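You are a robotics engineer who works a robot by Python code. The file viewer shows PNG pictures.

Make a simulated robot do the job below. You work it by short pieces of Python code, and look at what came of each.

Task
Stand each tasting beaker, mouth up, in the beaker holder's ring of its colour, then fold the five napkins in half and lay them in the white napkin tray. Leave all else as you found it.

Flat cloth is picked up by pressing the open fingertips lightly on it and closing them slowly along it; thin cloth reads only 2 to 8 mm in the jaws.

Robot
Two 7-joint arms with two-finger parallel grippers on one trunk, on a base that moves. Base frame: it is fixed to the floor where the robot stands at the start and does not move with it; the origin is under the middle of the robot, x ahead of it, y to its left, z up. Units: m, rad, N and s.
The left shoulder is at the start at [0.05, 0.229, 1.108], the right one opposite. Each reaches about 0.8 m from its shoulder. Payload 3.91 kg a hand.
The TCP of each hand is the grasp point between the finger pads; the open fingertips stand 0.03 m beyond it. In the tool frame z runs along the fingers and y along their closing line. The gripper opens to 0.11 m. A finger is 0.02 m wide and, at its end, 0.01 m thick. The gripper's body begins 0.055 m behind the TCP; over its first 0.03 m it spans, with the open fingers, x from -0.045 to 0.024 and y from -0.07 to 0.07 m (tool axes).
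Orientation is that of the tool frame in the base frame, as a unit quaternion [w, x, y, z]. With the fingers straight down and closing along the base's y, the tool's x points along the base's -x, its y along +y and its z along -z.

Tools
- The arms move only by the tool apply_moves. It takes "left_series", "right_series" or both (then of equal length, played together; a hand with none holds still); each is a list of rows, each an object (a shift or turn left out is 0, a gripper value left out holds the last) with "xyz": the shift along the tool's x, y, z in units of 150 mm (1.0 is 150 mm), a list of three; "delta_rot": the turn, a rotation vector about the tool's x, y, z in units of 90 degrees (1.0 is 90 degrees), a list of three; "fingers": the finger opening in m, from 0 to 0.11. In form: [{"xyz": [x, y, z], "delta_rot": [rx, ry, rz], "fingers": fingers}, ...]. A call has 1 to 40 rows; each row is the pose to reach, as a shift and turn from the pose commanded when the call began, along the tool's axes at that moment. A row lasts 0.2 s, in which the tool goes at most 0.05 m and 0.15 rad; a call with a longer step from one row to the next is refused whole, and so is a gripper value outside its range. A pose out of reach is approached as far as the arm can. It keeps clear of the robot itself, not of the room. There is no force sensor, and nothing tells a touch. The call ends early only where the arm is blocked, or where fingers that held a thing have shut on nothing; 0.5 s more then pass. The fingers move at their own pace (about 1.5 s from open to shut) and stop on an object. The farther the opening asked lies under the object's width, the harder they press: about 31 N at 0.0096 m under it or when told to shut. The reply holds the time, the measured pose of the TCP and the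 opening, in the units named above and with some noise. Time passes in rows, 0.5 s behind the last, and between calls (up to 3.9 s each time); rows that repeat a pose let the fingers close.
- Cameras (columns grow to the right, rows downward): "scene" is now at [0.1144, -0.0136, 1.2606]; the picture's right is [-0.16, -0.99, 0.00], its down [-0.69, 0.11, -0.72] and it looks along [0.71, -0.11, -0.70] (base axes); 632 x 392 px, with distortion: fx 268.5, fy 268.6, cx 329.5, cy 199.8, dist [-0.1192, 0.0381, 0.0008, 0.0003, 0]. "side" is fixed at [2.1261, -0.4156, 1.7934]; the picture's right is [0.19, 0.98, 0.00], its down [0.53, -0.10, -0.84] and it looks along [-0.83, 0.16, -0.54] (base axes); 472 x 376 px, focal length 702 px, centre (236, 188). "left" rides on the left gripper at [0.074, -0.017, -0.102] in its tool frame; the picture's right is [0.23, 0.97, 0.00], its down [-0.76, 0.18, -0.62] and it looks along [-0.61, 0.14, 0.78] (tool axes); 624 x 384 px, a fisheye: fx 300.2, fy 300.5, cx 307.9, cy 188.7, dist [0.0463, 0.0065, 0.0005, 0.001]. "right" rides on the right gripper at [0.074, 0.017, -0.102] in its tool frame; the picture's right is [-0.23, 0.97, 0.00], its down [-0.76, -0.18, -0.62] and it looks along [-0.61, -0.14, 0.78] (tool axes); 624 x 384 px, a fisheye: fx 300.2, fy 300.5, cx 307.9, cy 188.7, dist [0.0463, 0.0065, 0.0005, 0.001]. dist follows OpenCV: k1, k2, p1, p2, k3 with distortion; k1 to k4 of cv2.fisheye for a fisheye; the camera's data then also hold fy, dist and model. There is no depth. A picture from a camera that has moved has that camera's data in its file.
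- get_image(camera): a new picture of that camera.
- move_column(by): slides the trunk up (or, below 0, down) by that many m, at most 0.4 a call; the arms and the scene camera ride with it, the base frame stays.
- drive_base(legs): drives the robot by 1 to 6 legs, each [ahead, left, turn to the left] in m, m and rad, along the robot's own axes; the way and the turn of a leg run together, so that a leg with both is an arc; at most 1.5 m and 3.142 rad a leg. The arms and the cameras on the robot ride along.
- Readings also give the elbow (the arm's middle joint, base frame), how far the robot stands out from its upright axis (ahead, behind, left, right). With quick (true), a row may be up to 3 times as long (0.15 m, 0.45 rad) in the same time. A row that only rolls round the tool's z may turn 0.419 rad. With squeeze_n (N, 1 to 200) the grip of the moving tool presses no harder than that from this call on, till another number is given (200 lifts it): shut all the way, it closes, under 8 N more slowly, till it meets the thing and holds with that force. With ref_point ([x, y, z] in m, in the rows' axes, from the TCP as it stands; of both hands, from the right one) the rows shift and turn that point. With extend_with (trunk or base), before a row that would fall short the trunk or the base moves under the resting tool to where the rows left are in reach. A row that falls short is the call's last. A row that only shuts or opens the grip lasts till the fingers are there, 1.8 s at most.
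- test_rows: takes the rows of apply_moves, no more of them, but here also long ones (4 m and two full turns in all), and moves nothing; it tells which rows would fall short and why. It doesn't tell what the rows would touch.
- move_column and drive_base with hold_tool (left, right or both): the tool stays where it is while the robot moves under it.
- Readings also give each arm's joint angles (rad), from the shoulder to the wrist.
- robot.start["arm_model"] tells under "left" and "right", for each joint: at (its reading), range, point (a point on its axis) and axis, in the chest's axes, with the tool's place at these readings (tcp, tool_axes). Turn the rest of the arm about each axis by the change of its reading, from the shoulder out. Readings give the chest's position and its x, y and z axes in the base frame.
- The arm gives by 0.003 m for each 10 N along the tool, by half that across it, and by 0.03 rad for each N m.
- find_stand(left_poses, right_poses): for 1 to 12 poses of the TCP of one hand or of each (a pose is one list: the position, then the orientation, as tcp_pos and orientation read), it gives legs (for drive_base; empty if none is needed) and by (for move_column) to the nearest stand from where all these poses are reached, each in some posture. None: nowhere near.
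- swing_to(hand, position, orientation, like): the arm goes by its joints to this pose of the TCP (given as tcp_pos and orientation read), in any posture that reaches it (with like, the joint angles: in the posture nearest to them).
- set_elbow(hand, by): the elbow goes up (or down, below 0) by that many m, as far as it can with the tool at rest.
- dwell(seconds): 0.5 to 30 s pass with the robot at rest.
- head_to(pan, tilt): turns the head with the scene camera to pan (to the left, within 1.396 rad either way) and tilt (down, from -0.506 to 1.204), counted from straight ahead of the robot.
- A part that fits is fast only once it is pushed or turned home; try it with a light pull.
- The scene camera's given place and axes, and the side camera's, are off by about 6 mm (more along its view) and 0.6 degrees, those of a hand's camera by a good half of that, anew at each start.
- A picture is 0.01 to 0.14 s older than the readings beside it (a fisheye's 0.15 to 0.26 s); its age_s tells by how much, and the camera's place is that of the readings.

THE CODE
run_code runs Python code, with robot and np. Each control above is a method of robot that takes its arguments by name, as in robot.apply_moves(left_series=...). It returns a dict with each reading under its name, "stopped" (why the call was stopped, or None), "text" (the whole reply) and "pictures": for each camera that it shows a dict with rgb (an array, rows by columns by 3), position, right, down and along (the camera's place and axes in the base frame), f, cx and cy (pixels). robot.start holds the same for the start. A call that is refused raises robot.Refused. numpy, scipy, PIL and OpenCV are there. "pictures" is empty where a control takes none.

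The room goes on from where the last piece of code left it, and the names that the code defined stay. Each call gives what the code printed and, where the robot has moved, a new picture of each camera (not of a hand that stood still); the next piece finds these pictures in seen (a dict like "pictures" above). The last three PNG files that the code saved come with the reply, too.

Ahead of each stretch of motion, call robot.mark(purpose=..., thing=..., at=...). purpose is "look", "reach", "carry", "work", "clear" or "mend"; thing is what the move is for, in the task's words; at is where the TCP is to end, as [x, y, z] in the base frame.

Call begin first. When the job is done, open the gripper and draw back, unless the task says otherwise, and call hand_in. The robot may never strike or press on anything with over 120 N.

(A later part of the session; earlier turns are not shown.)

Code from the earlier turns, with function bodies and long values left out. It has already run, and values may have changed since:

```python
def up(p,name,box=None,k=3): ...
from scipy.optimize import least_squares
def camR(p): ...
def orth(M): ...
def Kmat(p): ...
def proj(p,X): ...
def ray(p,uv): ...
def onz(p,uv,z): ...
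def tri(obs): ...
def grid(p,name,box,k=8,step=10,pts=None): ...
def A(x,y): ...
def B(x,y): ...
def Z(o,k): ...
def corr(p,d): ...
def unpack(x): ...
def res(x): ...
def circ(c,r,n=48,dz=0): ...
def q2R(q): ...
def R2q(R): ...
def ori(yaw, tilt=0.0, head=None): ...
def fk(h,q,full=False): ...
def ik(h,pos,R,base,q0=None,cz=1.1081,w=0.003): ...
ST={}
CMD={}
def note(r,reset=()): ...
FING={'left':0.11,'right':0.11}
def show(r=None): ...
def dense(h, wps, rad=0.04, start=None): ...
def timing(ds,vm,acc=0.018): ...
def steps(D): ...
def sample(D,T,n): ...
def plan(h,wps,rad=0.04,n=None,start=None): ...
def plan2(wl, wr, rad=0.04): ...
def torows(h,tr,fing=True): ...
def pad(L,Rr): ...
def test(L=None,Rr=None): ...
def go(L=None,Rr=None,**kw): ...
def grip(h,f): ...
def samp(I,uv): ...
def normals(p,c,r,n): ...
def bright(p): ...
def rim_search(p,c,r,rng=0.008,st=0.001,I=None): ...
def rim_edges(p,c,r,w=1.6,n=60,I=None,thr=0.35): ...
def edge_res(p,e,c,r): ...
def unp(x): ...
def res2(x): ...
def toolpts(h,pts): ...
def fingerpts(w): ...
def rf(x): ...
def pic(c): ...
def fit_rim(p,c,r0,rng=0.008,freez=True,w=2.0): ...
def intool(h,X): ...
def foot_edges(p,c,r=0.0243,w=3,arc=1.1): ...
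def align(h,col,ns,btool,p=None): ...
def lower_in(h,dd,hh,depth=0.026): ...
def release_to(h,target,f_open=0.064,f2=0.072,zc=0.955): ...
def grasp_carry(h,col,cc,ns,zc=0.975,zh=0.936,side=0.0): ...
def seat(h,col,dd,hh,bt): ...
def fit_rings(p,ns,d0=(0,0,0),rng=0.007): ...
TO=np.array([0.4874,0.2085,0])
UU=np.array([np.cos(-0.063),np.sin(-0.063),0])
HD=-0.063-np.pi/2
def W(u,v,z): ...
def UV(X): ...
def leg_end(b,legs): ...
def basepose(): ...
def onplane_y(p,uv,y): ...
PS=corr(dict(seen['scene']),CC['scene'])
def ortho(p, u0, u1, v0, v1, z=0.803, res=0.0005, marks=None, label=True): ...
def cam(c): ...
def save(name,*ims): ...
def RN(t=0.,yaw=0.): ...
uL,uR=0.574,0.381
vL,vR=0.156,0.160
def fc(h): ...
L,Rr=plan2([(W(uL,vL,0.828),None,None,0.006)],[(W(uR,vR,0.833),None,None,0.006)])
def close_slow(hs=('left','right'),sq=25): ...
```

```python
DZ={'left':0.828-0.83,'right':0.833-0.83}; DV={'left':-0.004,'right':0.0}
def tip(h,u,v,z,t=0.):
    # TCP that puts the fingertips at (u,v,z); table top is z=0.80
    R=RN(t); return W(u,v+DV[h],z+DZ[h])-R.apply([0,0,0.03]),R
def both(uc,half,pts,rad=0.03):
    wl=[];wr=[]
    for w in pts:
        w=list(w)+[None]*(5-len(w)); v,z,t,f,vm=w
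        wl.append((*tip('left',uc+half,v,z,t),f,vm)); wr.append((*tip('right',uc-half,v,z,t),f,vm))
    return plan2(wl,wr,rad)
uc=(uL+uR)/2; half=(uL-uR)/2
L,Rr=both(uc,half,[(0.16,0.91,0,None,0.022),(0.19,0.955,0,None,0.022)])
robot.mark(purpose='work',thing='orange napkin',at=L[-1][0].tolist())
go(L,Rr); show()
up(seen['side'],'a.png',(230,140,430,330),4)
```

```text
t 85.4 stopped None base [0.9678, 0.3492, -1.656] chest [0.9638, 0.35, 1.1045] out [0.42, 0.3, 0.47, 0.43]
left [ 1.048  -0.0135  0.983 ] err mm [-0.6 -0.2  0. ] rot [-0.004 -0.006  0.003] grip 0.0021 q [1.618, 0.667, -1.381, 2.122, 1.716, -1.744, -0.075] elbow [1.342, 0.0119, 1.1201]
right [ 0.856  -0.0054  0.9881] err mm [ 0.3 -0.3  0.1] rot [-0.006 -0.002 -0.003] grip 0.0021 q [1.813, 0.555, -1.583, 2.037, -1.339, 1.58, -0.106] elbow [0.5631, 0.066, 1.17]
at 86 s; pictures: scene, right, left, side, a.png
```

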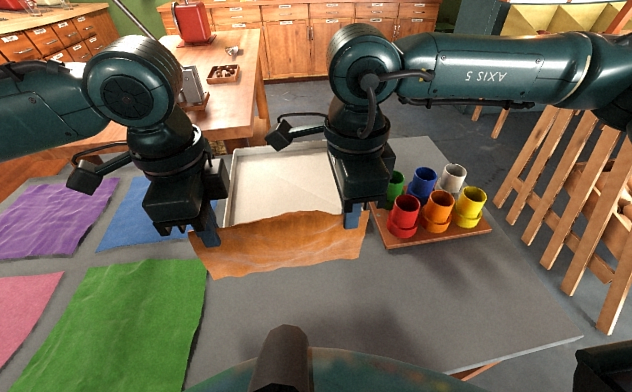

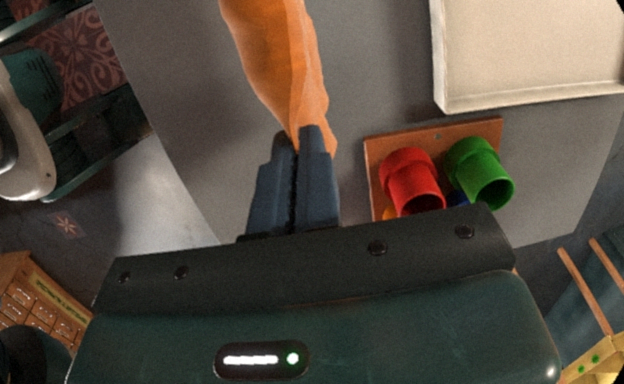

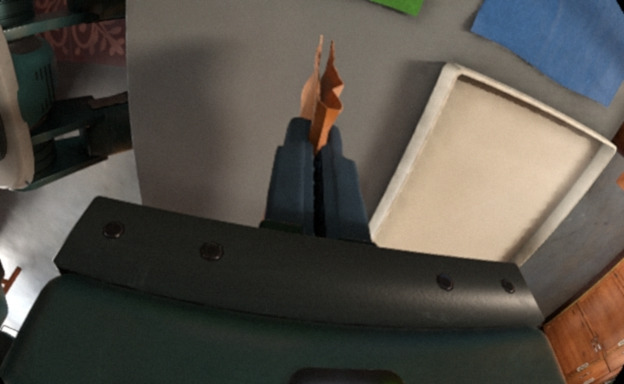

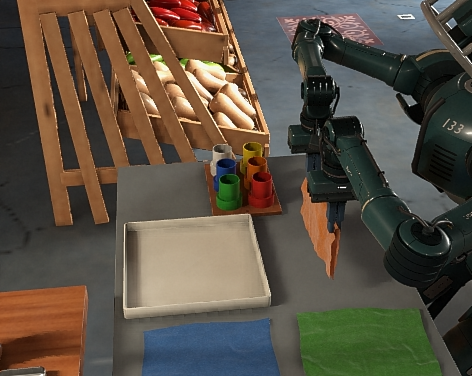

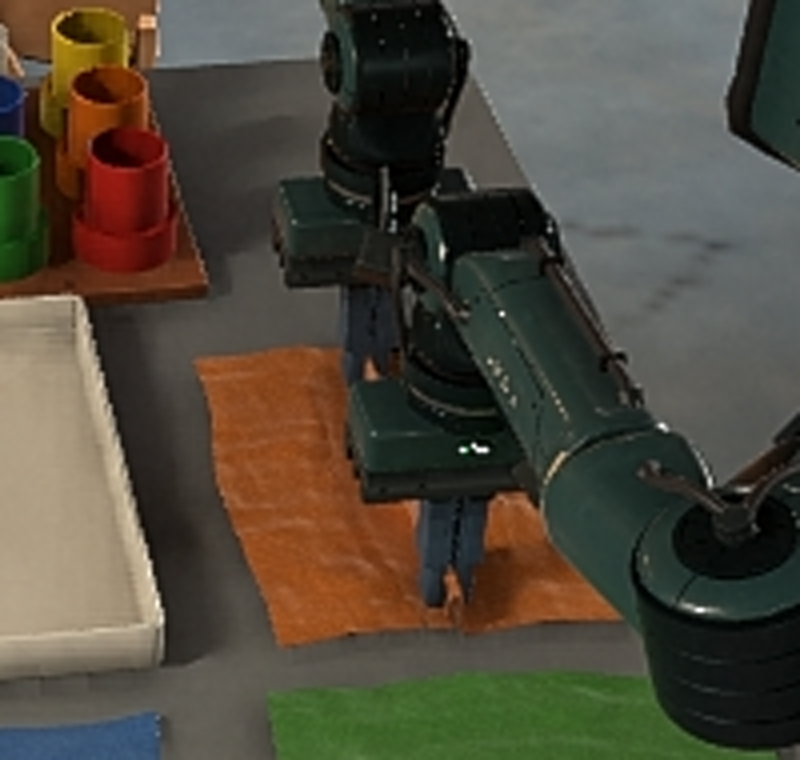

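```python
pl=cam('left'); 
def onplane_u(p,uv,u):
    d=ray(p,uv); t=(u-(p['position']-TO)@UU)/(d@UU); return UV(p['position']+d*t[:,None])
print('corners',onplane_u(pl,[(322,35),(333,41),(329,100)],0.607))
print('side',onplane_u(cam('side'),[(332,278)],0.605))
uc=0.461
L,Rr=both(uc,half,[(0.55,0.955,0.8,None,0.035),(0.595,0.93,0.87,None,0.025)])
r=test(L,Rr)
if 'every row' in r['text']:
    robot.mark(purpose='carry',thing='orange napkin',at=tip('left',uc+half,0.487,0.82,0.6)[0].tolist())
    go(L,Rr); show()
```

```text
corners [[0.607  0.1866 0.8326]
 [0.607  0.1948 0.849 ]
 [0.607  0.1837 0.9826]]
side [[0.605  0.191  0.8596]]
14 rows: every row is in reach
t 89.3 stopped None base [0.9678, 0.3492, -1.656] chest [0.9639, 0.3499, 1.1038] out [0.78, 0.3, 0.35, 0.34]
left [ 1.0078 -0.3936  0.9482] err mm [-0.2 -0.1  0.9] rot [-0.002 -0.003  0.   ] grip 0.0021 q [1.504, 0.253, -1.56, 0.981, 0.82, -0.944, -0.574] elbow [1.221, -0.027, 1.083]
right [ 0.814  -0.3859  0.9521] err mm [-1.2 -0.5 -0.2] rot [ 0.001 -0.003  0.   ] grip 0.0021 q [1.59, 0.185, -1.735, 0.887, -2.147, 0.84, -0.588] elbow [0.6678, 0.0148, 1.1058]
at 89 s; pictures: scene, right, left, side
```

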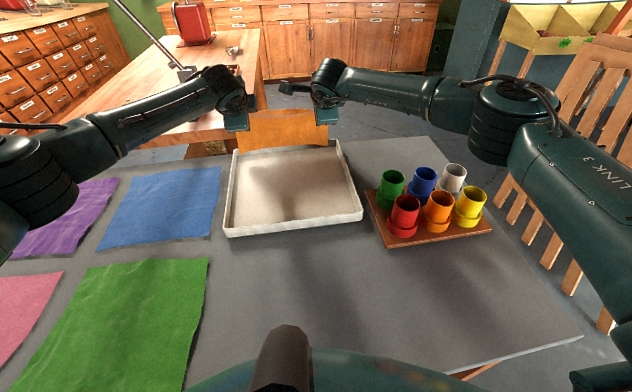

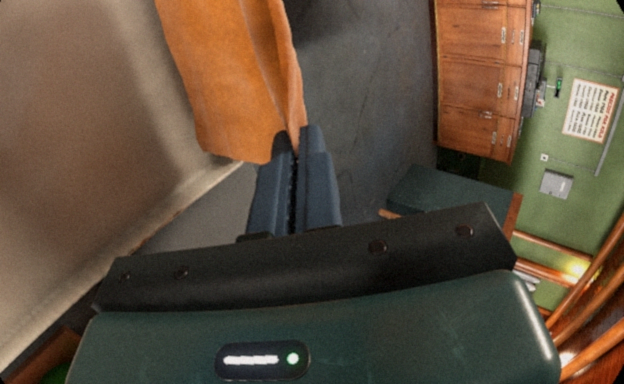

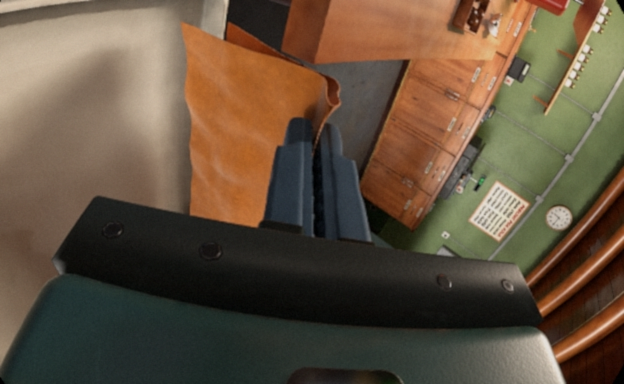

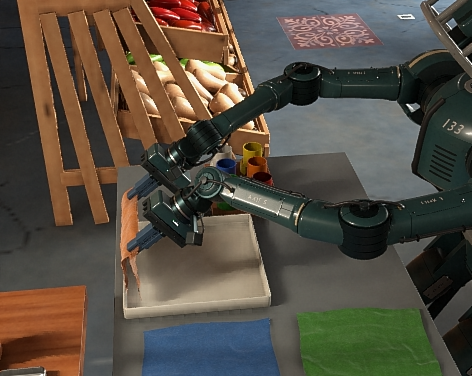

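```python
up(seen['side'],'a.png',(100,130,240,330),5)
pl=cam('left'); sd=cam('side')
print(onplane_u(pl,[(181,22),(227,22),(335,80)],0.59))
print(tri([(pl,np.array([181,22.])),(sd,np.array([140,291.]))]))
grid(pl,'b.png',(150,0,400,200),4,20)
```

```text
[[0.59   0.5843 0.8043]
 [0.59   0.6202 0.8096]
 [0.59   0.5957 0.9295]]
(array([ 1.0437, -0.3998,  0.8493]), [array([18.5,  9.1]), array([4.8, 3.3])])
at 89 s; pictures: a.png, b.png
```

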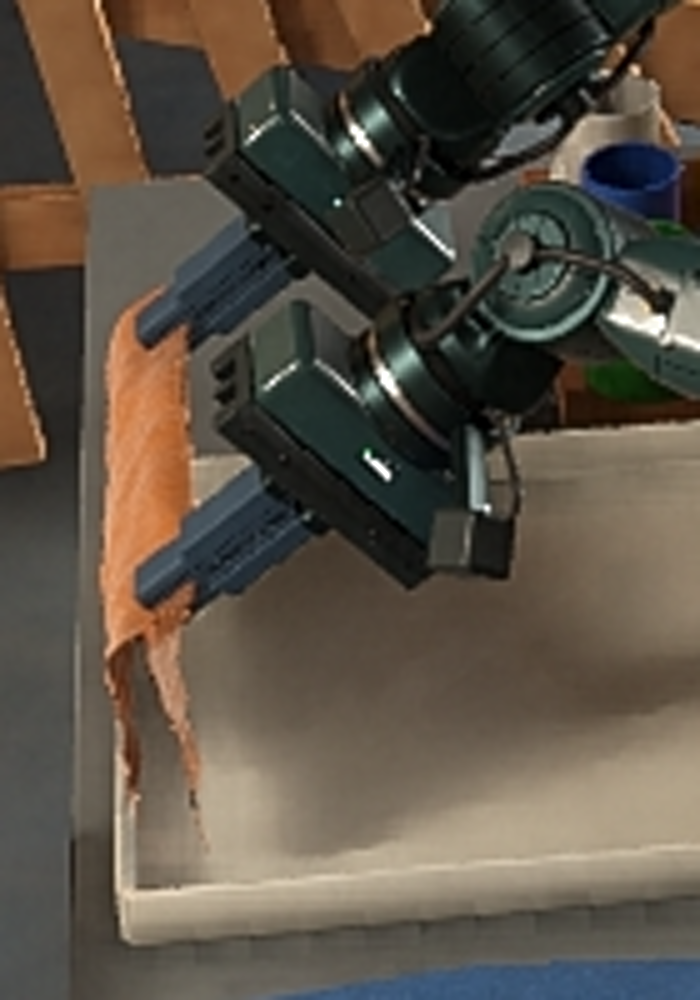

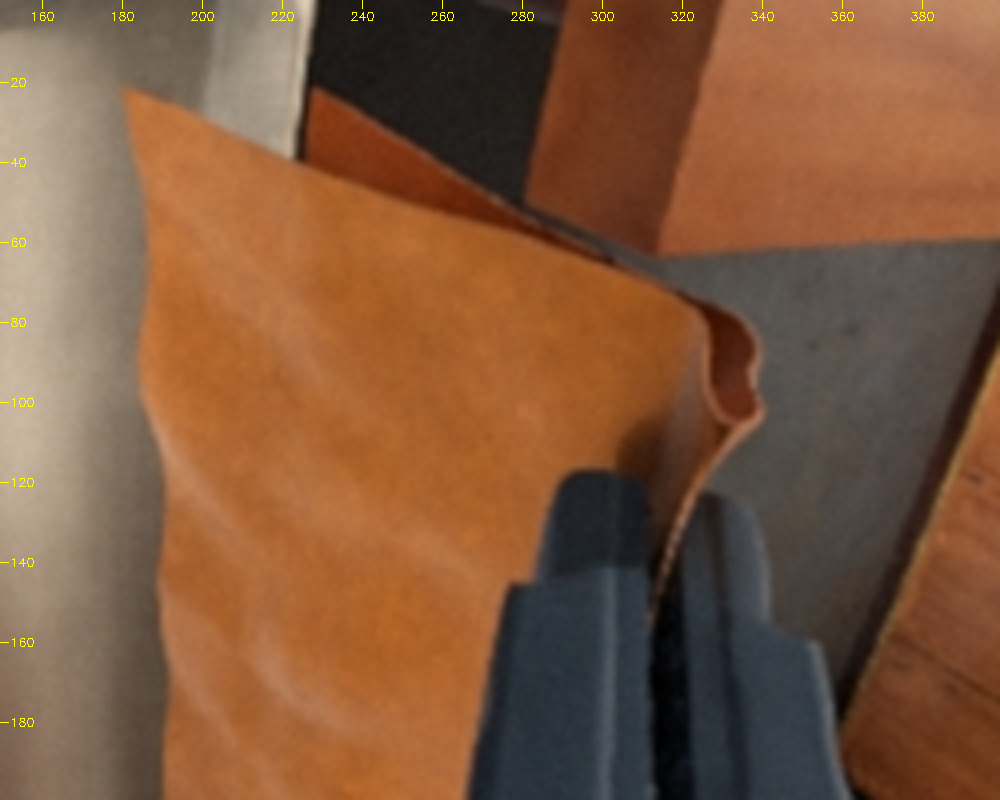

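```python
L,Rr=both(uc,half,[(0.578,0.915,0.85,None,0.014),(0.54,0.885,0.78,None,0.016),(0.495,0.845,0.68,None,0.016),(0.462,0.82,0.6,None,0.014)])
r=test(L,Rr)
if 'every row' in r['text']:
    robot.mark(purpose='carry',thing='orange napkin',at=L[-1][0].tolist())
    go(L,Rr); show()
    sd=pic('side'); up(sd,'a.png',(100,160,300,330),5)
```

```text
12 rows: every row is in reach
t 93.3 stopped None base [0.9678, 0.3492, -1.656] chest [0.9637, 0.3499, 1.1029] out [0.64, 0.3, 0.41, 0.4]
left [ 1.0161 -0.2665  0.8433] err mm [0.1 0.3 0.5] rot [-0.001  0.001 -0.   ] grip 0.0021 q [1.388, 0.447, -1.628, 1.461, 0.855, -1.154, -0.354] elbow [1.2801, -0.0109, 1.049]
right [ 0.8223 -0.259   0.8475] err mm [-0.9 -0.4 -0.3] rot [ 0.001 -0.001  0.   ] grip 0.0021 q [1.534, 0.387, -1.834, 1.407, -2.149, 1.026, -0.325] elbow [0.608, 0.0349, 1.087]
at 93 s; pictures: scene, right, left, side, a.png
```

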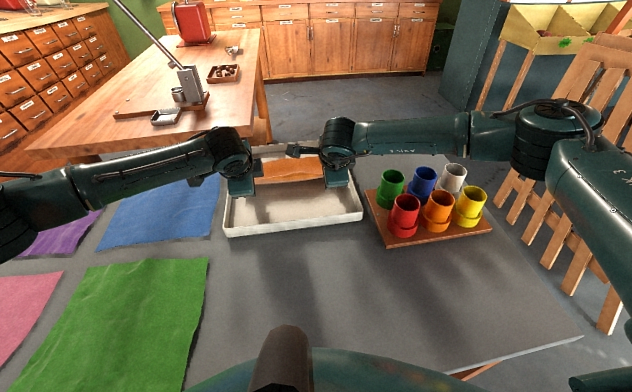

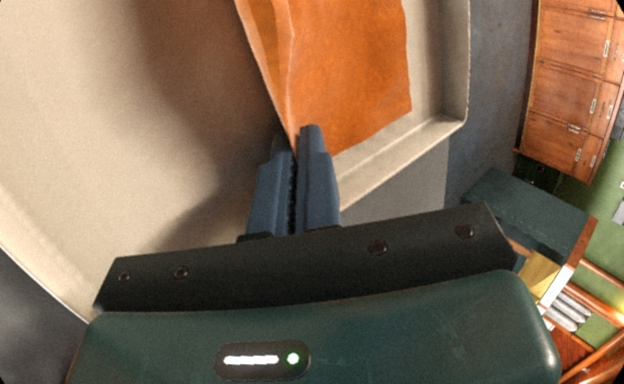

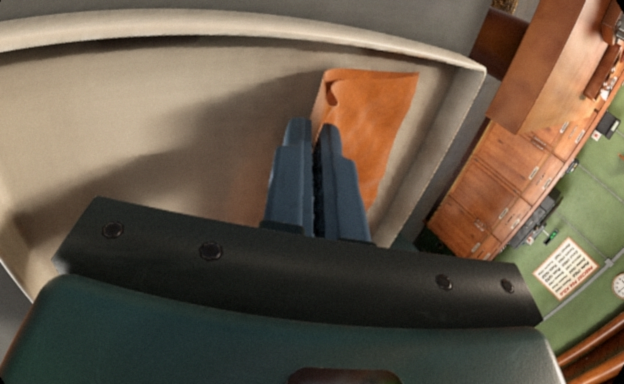

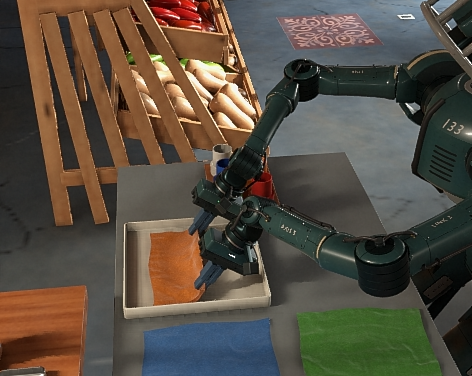

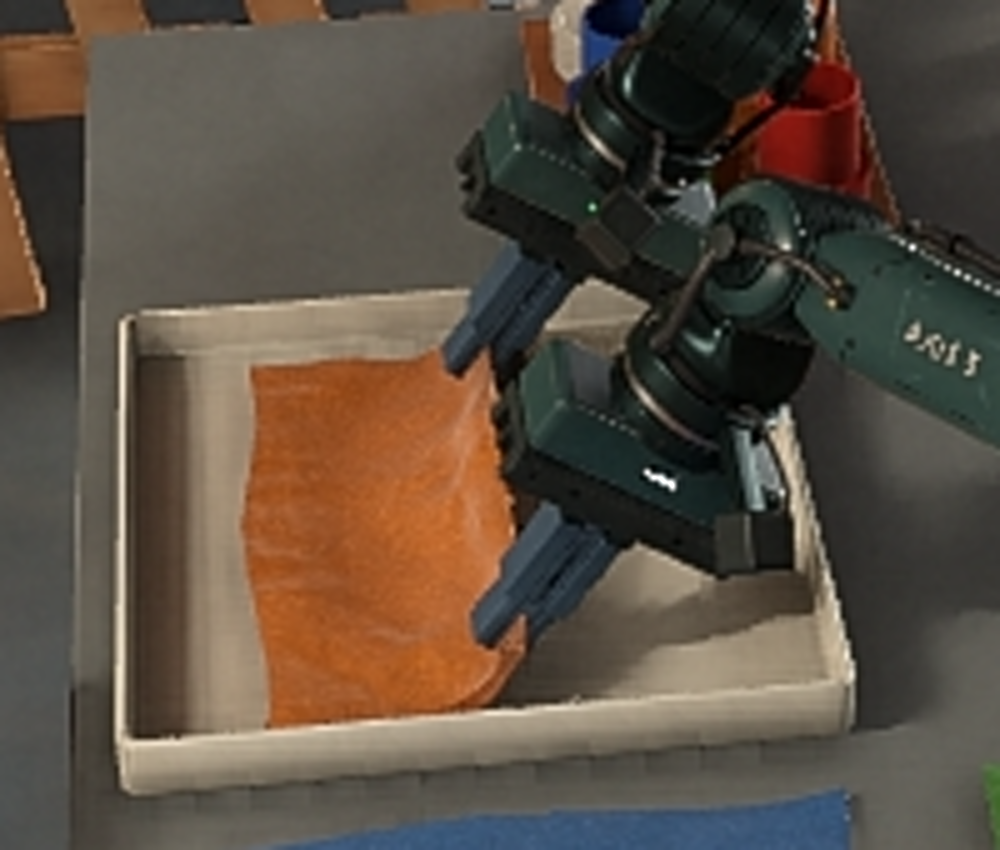

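```python
def let_go(name,uc,half,v,z,t,vend=0.16,zend=0.87,hend=None):
    robot.mark(purpose='clear',thing=name,at=tip('left',uc+half,vend,zend,0)[0].tolist())
    a=tip('left',uc+half,v,z+0.003,t); b=tip('right',uc-half,v,z+0.003,t)
    go([(*a,0.024)]*2,[(*b,0.024)]*2)
    back=0.05
    L,Rr=both(uc,half,[(v-back*np.sin(t)-0.008,z+0.003+back*np.cos(t),t,0.03,0.016),(0.5*(v+vend)-0.02,0.905,t*0.45,0.045,0.04),(vend,zend,0,0.06,0.04)],rad=0.04)
    go(L,Rr); show()
let_go('orange napkin',uc,half,0.462,0.82,0.6)
sd=pic('side'); up(sd,'a.png',(100,190,300,330),5)
save('b.png',ortho(sd,0.28,0.66,0.28,0.66,z=0.807),ortho(pic('scene'),0.28,0.66,0.28,0.66,z=0.807))
```

```text
t 96.7 stopped None base [0.9678, 0.3492, -1.656] chest [0.9639, 0.3499, 1.1031] out [0.39, 0.3, 0.46, 0.45]
left [1.0343 0.0178 0.8983] err mm [0.3 0.1 0.3] rot [-0.002  0.     0.001] grip 0.059 q [1.436, 0.637, -1.489, 2.229, 1.485, -1.639, 0.037] elbow [1.334, 0.0091, 1.0698]
right [0.841  0.0256 0.9029] err mm [-0.1 -0.3 -0.1] rot [-0.004  0.    -0.007] grip 0.0582 q [1.669, 0.621, -1.709, 2.199, -1.559, 1.459, -0.014] elbow [0.546, 0.071, 1.1261]
at 97 s; pictures: scene, right, left, side, a.png, b.png
```

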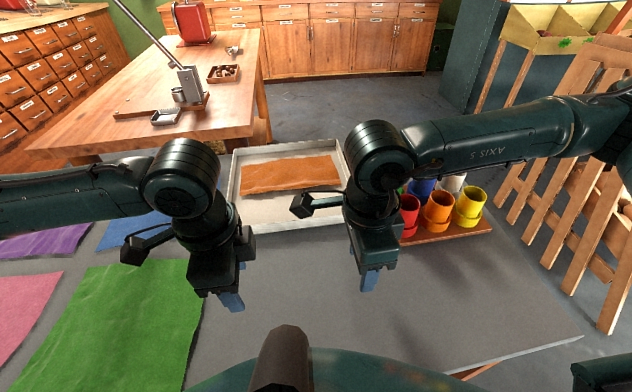

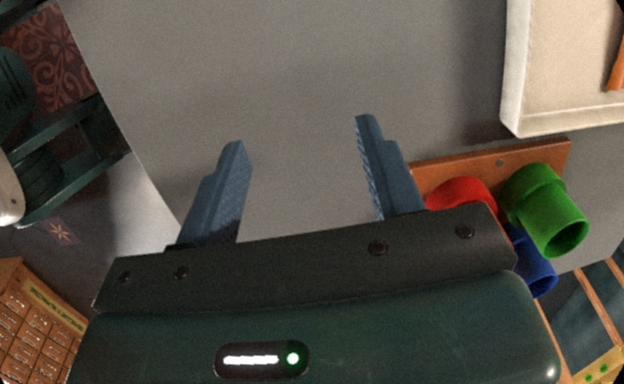

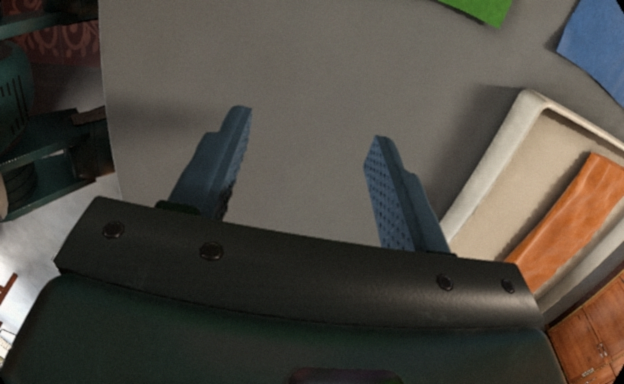

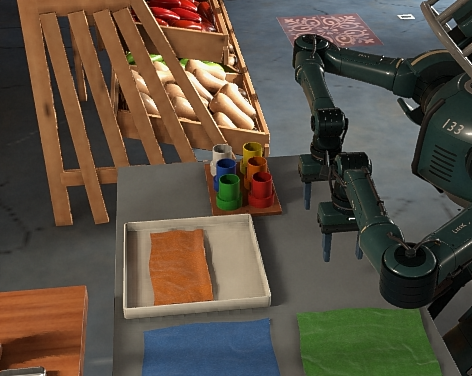

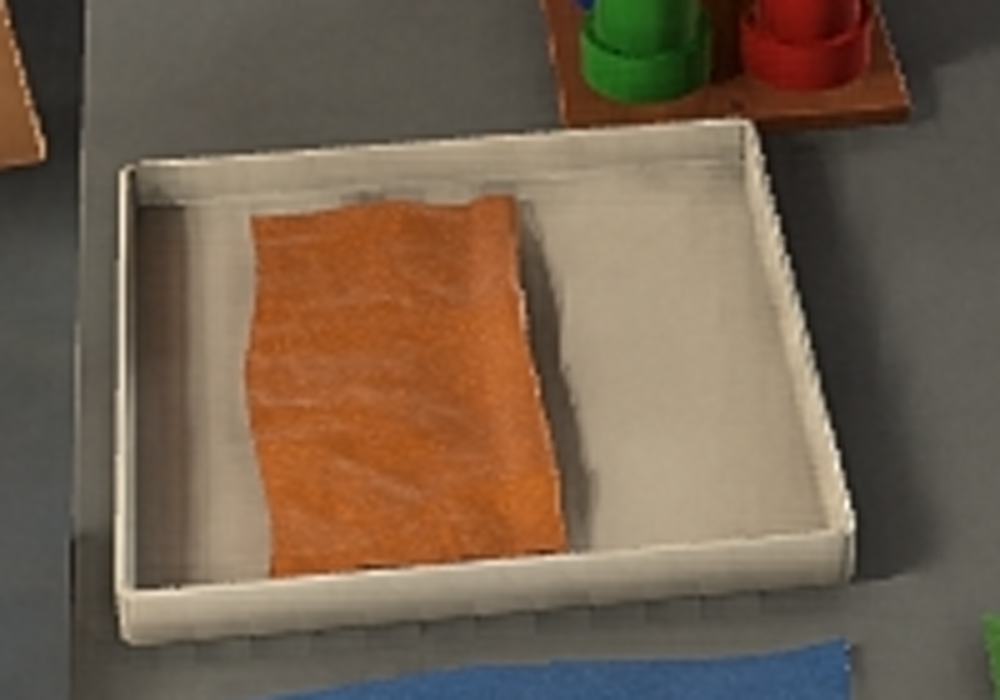

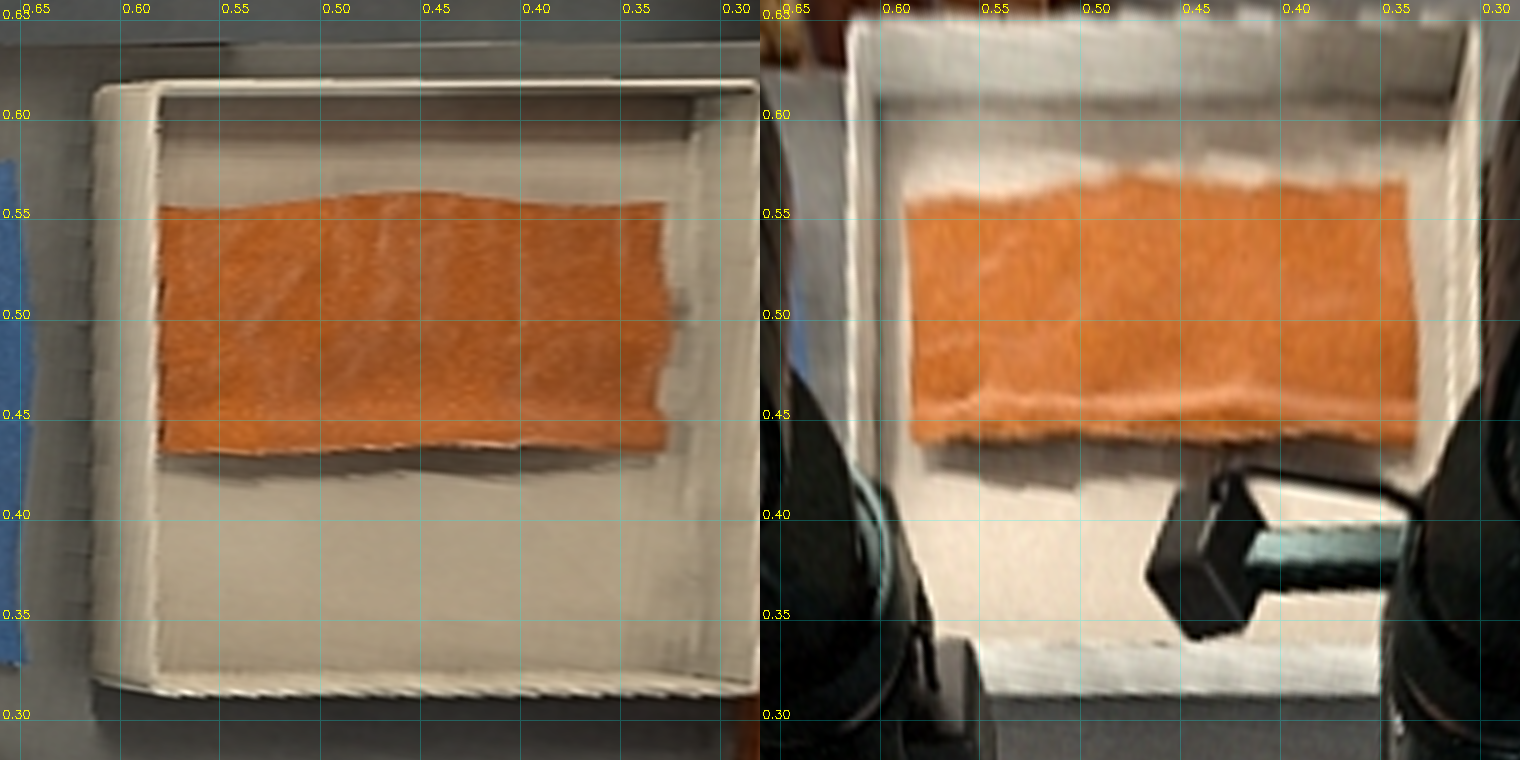

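```python
def leg_to(u,v,hd=None):
    hd=HD if hd is None else hd
    b=basepose(); t=W(u,v,0)[:2]; w=hd-b[2]
    if abs(w)<0.008: w=0.
    so=least_squares(lambda x:leg_end(b,[[x[0],x[1],w]])[:2]-t,[0,0]); return [float(so.x[0]),float(so.x[1]),float(w)]
def drive(u,v,hd=None,**kw):
    lg=leg_to(u,v,hd); r=note(robot.drive_base(legs=[lg],**kw),('left','right')); b=basepose(); print('leg',np.round(lg,3),'now',UV([*b[:2],0])[:2],'heading err',round(b[2]-HD,4),r['stopped']); return r
robot.mark(purpose='reach',thing='green napkin',at=W(0.862,0.155,0.828).tolist())
drive(0.768,-0.175); show()
PG={c:pic(c) for c in('left','right','scene','side')}
print(fc('left'),fc('right'))
save('a.png',*[ortho(PG[c],0.61,0.93,0.0,0.32,marks=[fc(c)[:2]]) for c in('left','right')])
save('b.png',ortho(PG['scene'],0.6,1.3,-0.02,0.66,res=0.0008),ortho(PS,0.6,1.3,-0.02,0.66,res=0.0008))
```

```text
leg [-0.007  0.301  0.021] now [ 0.7589 -0.1753] heading err 0.0027 None
t 99.8 stopped None base [1.2592, 0.3359, -1.632] chest [1.2558, 0.3357, 1.103] out [0.39, 0.3, 0.46, 0.45]
left [1.3343 0.0048 0.8979] err mm [0. 0. 0.] rot [0. 0. 0.] grip 0.059 q [1.436, 0.639, -1.489, 2.229, 1.484, -1.637, 0.035] elbow [1.635, 0.0039, 1.0701]
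right [1.141  0.0085 0.9028] err mm [0. 0. 0.] rot [0. 0. 0.] grip 0.0582 q [1.669, 0.621, -1.709, 2.197, -1.557, 1.459, -0.016] elbow [0.8449, 0.0471, 1.126]
[0.8575 0.1471 0.8709] [0.6679 0.158  0.8688]
at 100 s; pictures: scene, right, left, side, a.png, b.png
```

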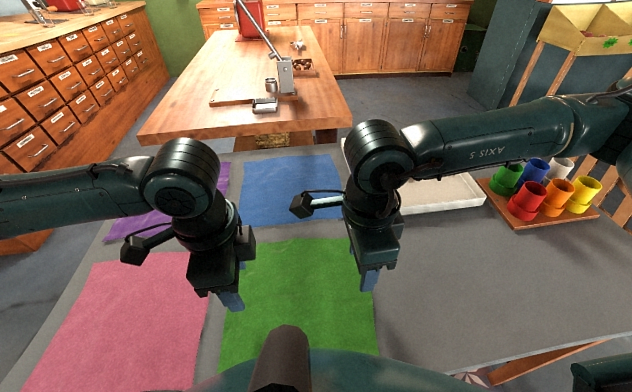

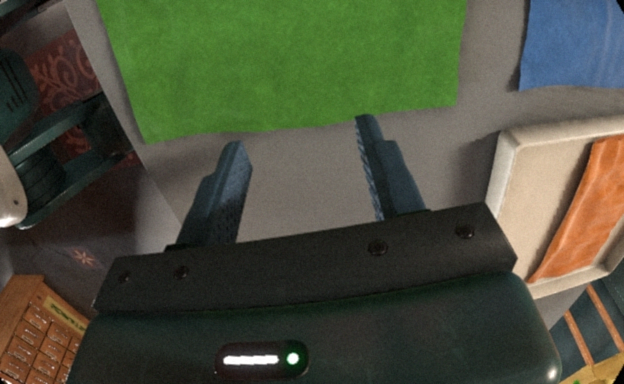

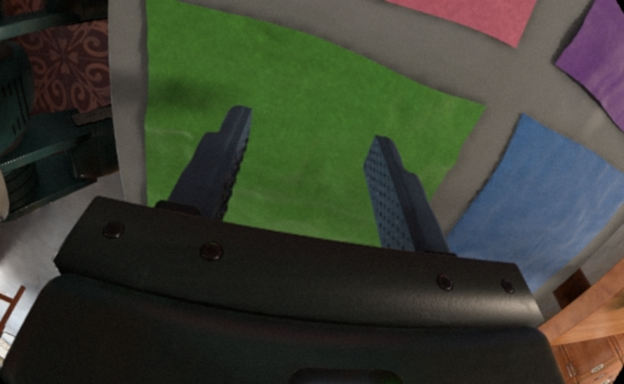

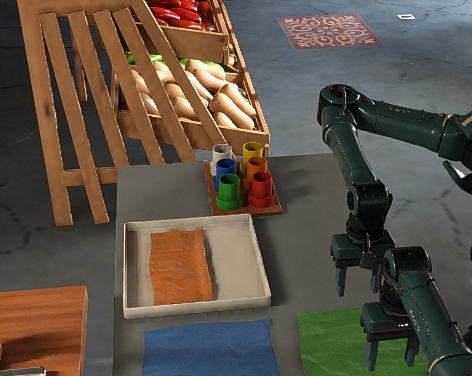

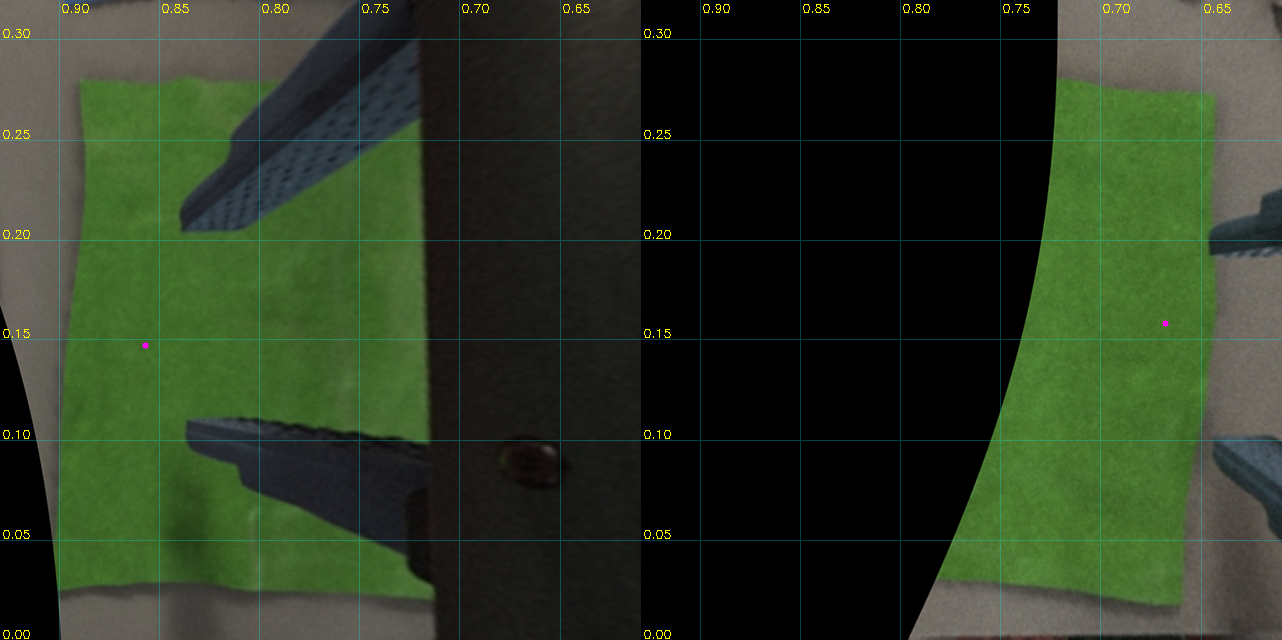

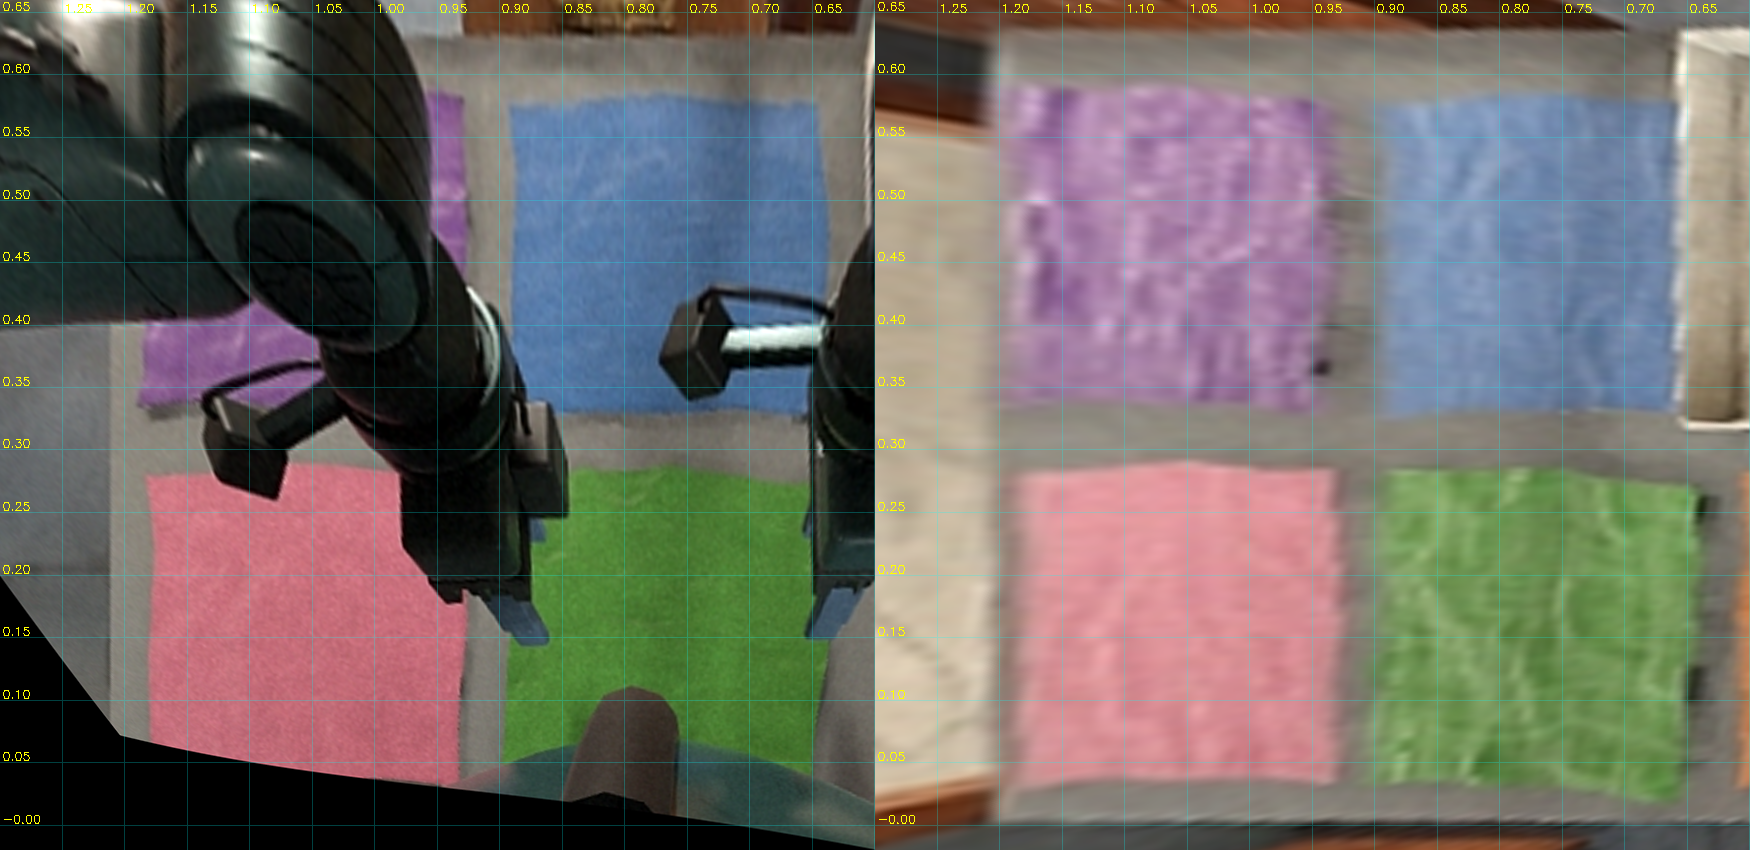

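```python
def tipf(h,uc,half,v,z,t=0.,yaw=0.):
    sg=1 if h=='left' else -1; R=RN(t,yaw)
    return W(uc+sg*half*np.cos(yaw),v-sg*half*np.sin(yaw)+DV[h],z+DZ[h])-R.apply([0,0,0.03]),R
def bothf(half,pts,rad=0.03):
    # pts: (uc, v, z of the fingertips, tilt, yaw, fingers, speed)
    wl=[];wr=[]
    for w in pts:
        u,v,z,t,yaw,f,vm=w
        wl.append((*tipf('left',u,half,v,z,t,yaw),f,vm)); wr.append((*tipf('right',u,half,v,z,t,yaw),f,vm))
    return plan2(wl,wr,rad)
uc,half,vc,yaw=0.7695,0.0957,0.1533,-0.06
L,Rr=bothf(half,[(uc,vc,0.815,0,yaw,0.06,0.025),(uc,vc,0.798,0,yaw,0.06,0.006)],rad=0.008)
robot.mark(purpose='reach',thing='green napkin',at=L[-1][0].tolist())
go(L,Rr); show()
save('a.png',*[ortho(pic(c),0.61,0.93,0.0,0.32,marks=[fc(c)[:2]]) for c in('left','right')])
```

```text
t 101.5 stopped None base [1.2594, 0.3359, -1.632] chest [1.2564, 0.3366, 1.1033] out [0.39, 0.3, 0.46, 0.44]
left [ 1.3412 -0.0005  0.8281] err mm [0.2 0.2 2.1] rot [ 0.     0.002 -0.003] grip 0.059 q [1.304, 0.661, -1.6, 2.176, 1.286, -1.531, -0.112] elbow [1.6411, 0.0141, 1.0352]
right [1.1517 0.0188 0.8324] err mm [1.  0.  1.4] rot [-0.004  0.    -0.003] grip 0.0582 q [1.522, 0.567, -1.817, 2.176, -1.766, 1.374, 0.129] elbow [0.8579, 0.0382, 1.0849]
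at 102 s; pictures: scene, right, left, side, a.png
```

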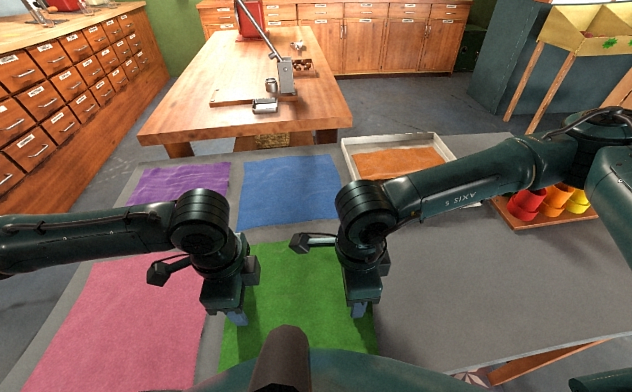

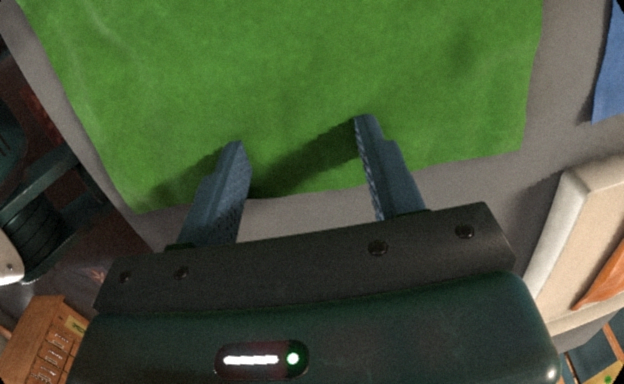

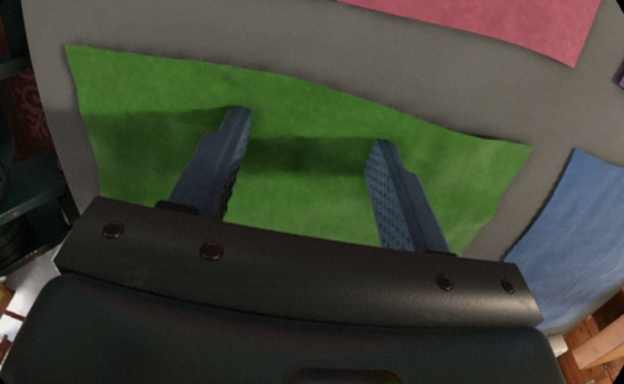

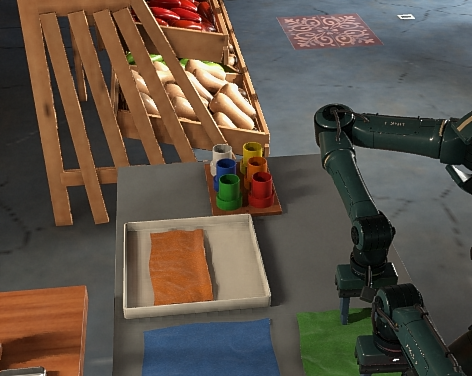

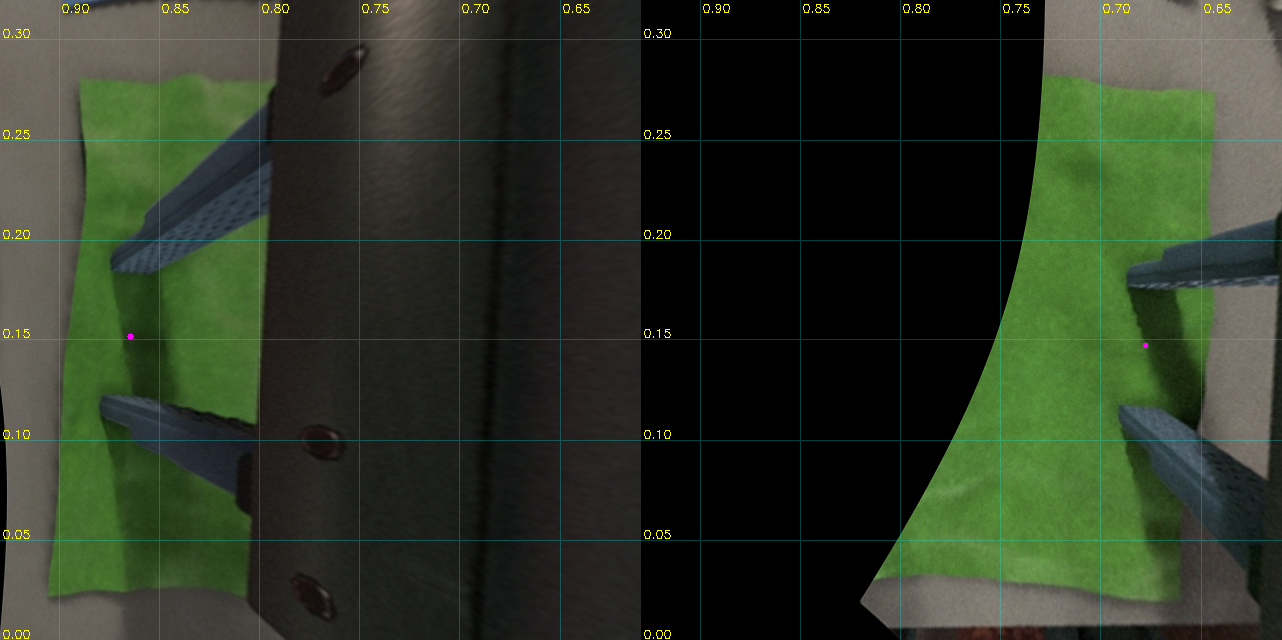

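```python
robot.mark(purpose='work',thing='green napkin',at=CMD['left'][0].tolist())
close_slow(); show()
save('a.png',pic('left')['rgb'],pic('right')['rgb'])
if min(ST['left_grip_width'],ST['right_grip_width'])>0.001:
    L,Rr=bothf(half,[(uc,vc,0.91,0,yaw*0.3,None,0.024),(uc-0.005,0.19,0.955,0,0,None,0.024)])
    robot.mark(purpose='work',thing='green napkin',at=L[-1][0].tolist())
    go(L,Rr); show()
```

```text
t 119.6 stopped None base [1.2594, 0.3359, -1.632] chest [1.2563, 0.3364, 1.103] out [0.39, 0.3, 0.46, 0.44]
left [ 1.3408 -0.0009  0.828 ] err mm [-0.2 -0.2  2. ] rot [-0.006  0.004 -0.005] grip 0.0023 q [1.304, 0.661, -1.6, 2.18, 1.283, -1.531, -0.112] elbow [1.6411, 0.0141, 1.0352]
right [1.1517 0.0184 0.8324] err mm [ 1.  -0.4  1.4] rot [-0.006 -0.004  0.001] grip 0.0021 q [1.52, 0.571, -1.815, 2.18, -1.77, 1.372, 0.126] elbow [0.8579, 0.0382, 1.0849]
t 121.9 stopped None base [1.2594, 0.3359, -1.632] chest [1.2561, 0.3359, 1.106] out [0.42, 0.3, 0.46, 0.44]
left [ 1.3341 -0.0308  0.9838] err mm [-0.1  0.5  0.8] rot [-0.004  0.004 -0.005] grip 0.0023 q [1.585, 0.614, -1.353, 2.082, 1.691, -1.759, -0.098] elbow [1.6281, -0.0019, 1.1141]
right [ 1.1438 -0.023   0.9882] err mm [0.9 0.2 0.2] rot [0.002 0.006 0.001] grip 0.0021 q [1.785, 0.592, -1.56, 2.046, -1.351, 1.609, -0.113] elbow [0.853, 0.047, 1.163]
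at 122 s; pictures: scene, right, left, side, a.png
```

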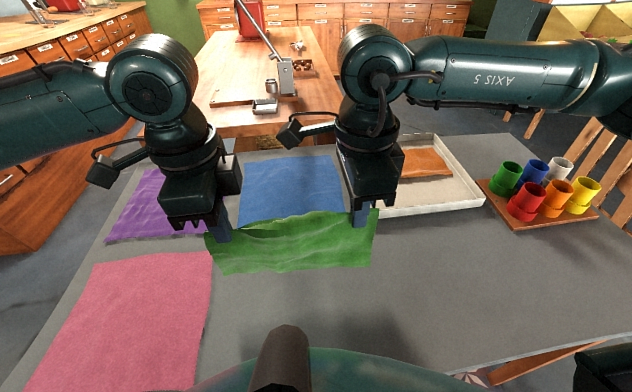

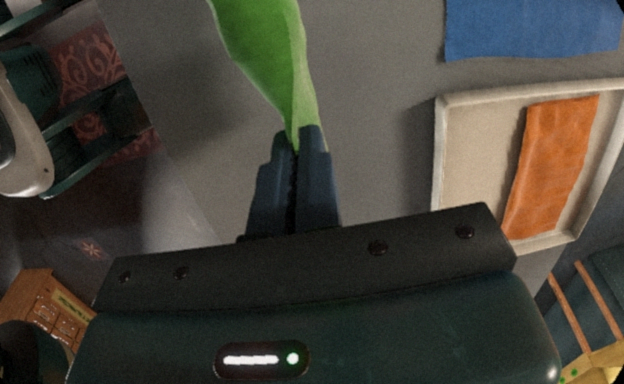

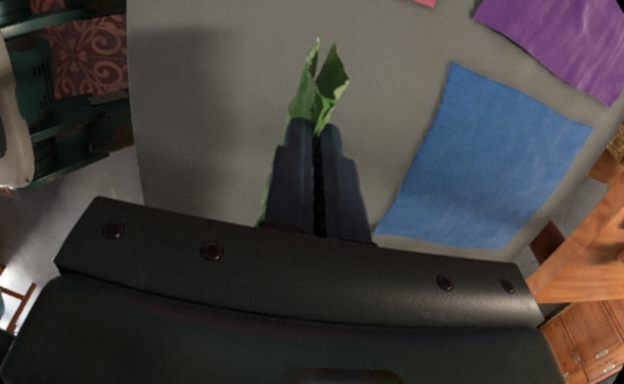

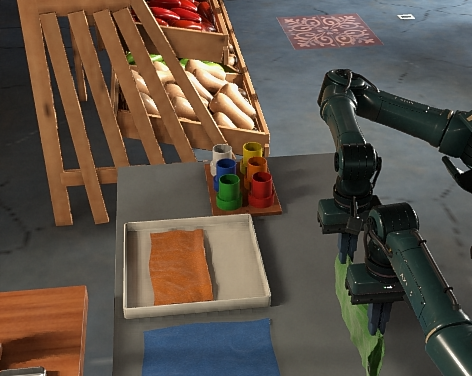

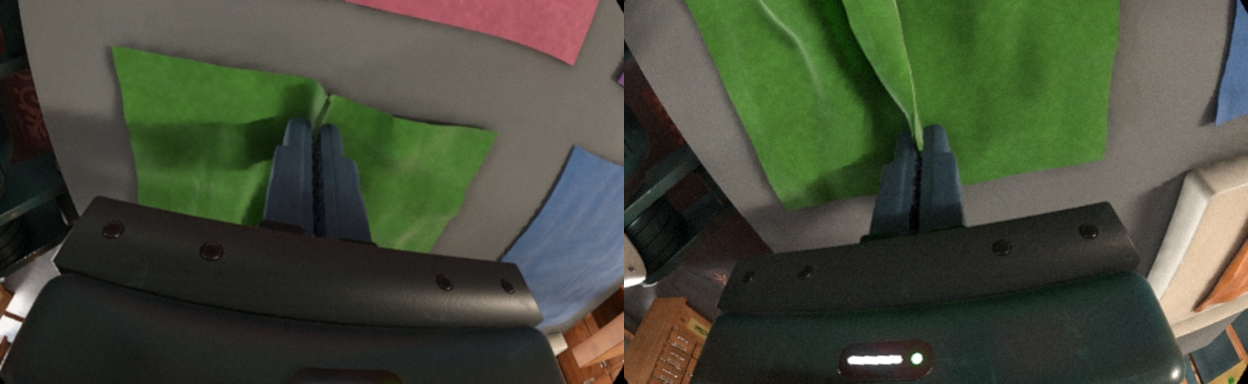

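```python
up(seen['left'],'a.png',(260,20,380,170),6)
up(seen['scene'],'b.png',(180,180,400,290),5)
up(seen['side'],'c.png',(310,220,420,376),5)
```

```text
at 122 s; pictures: a.png, b.png, c.png
```

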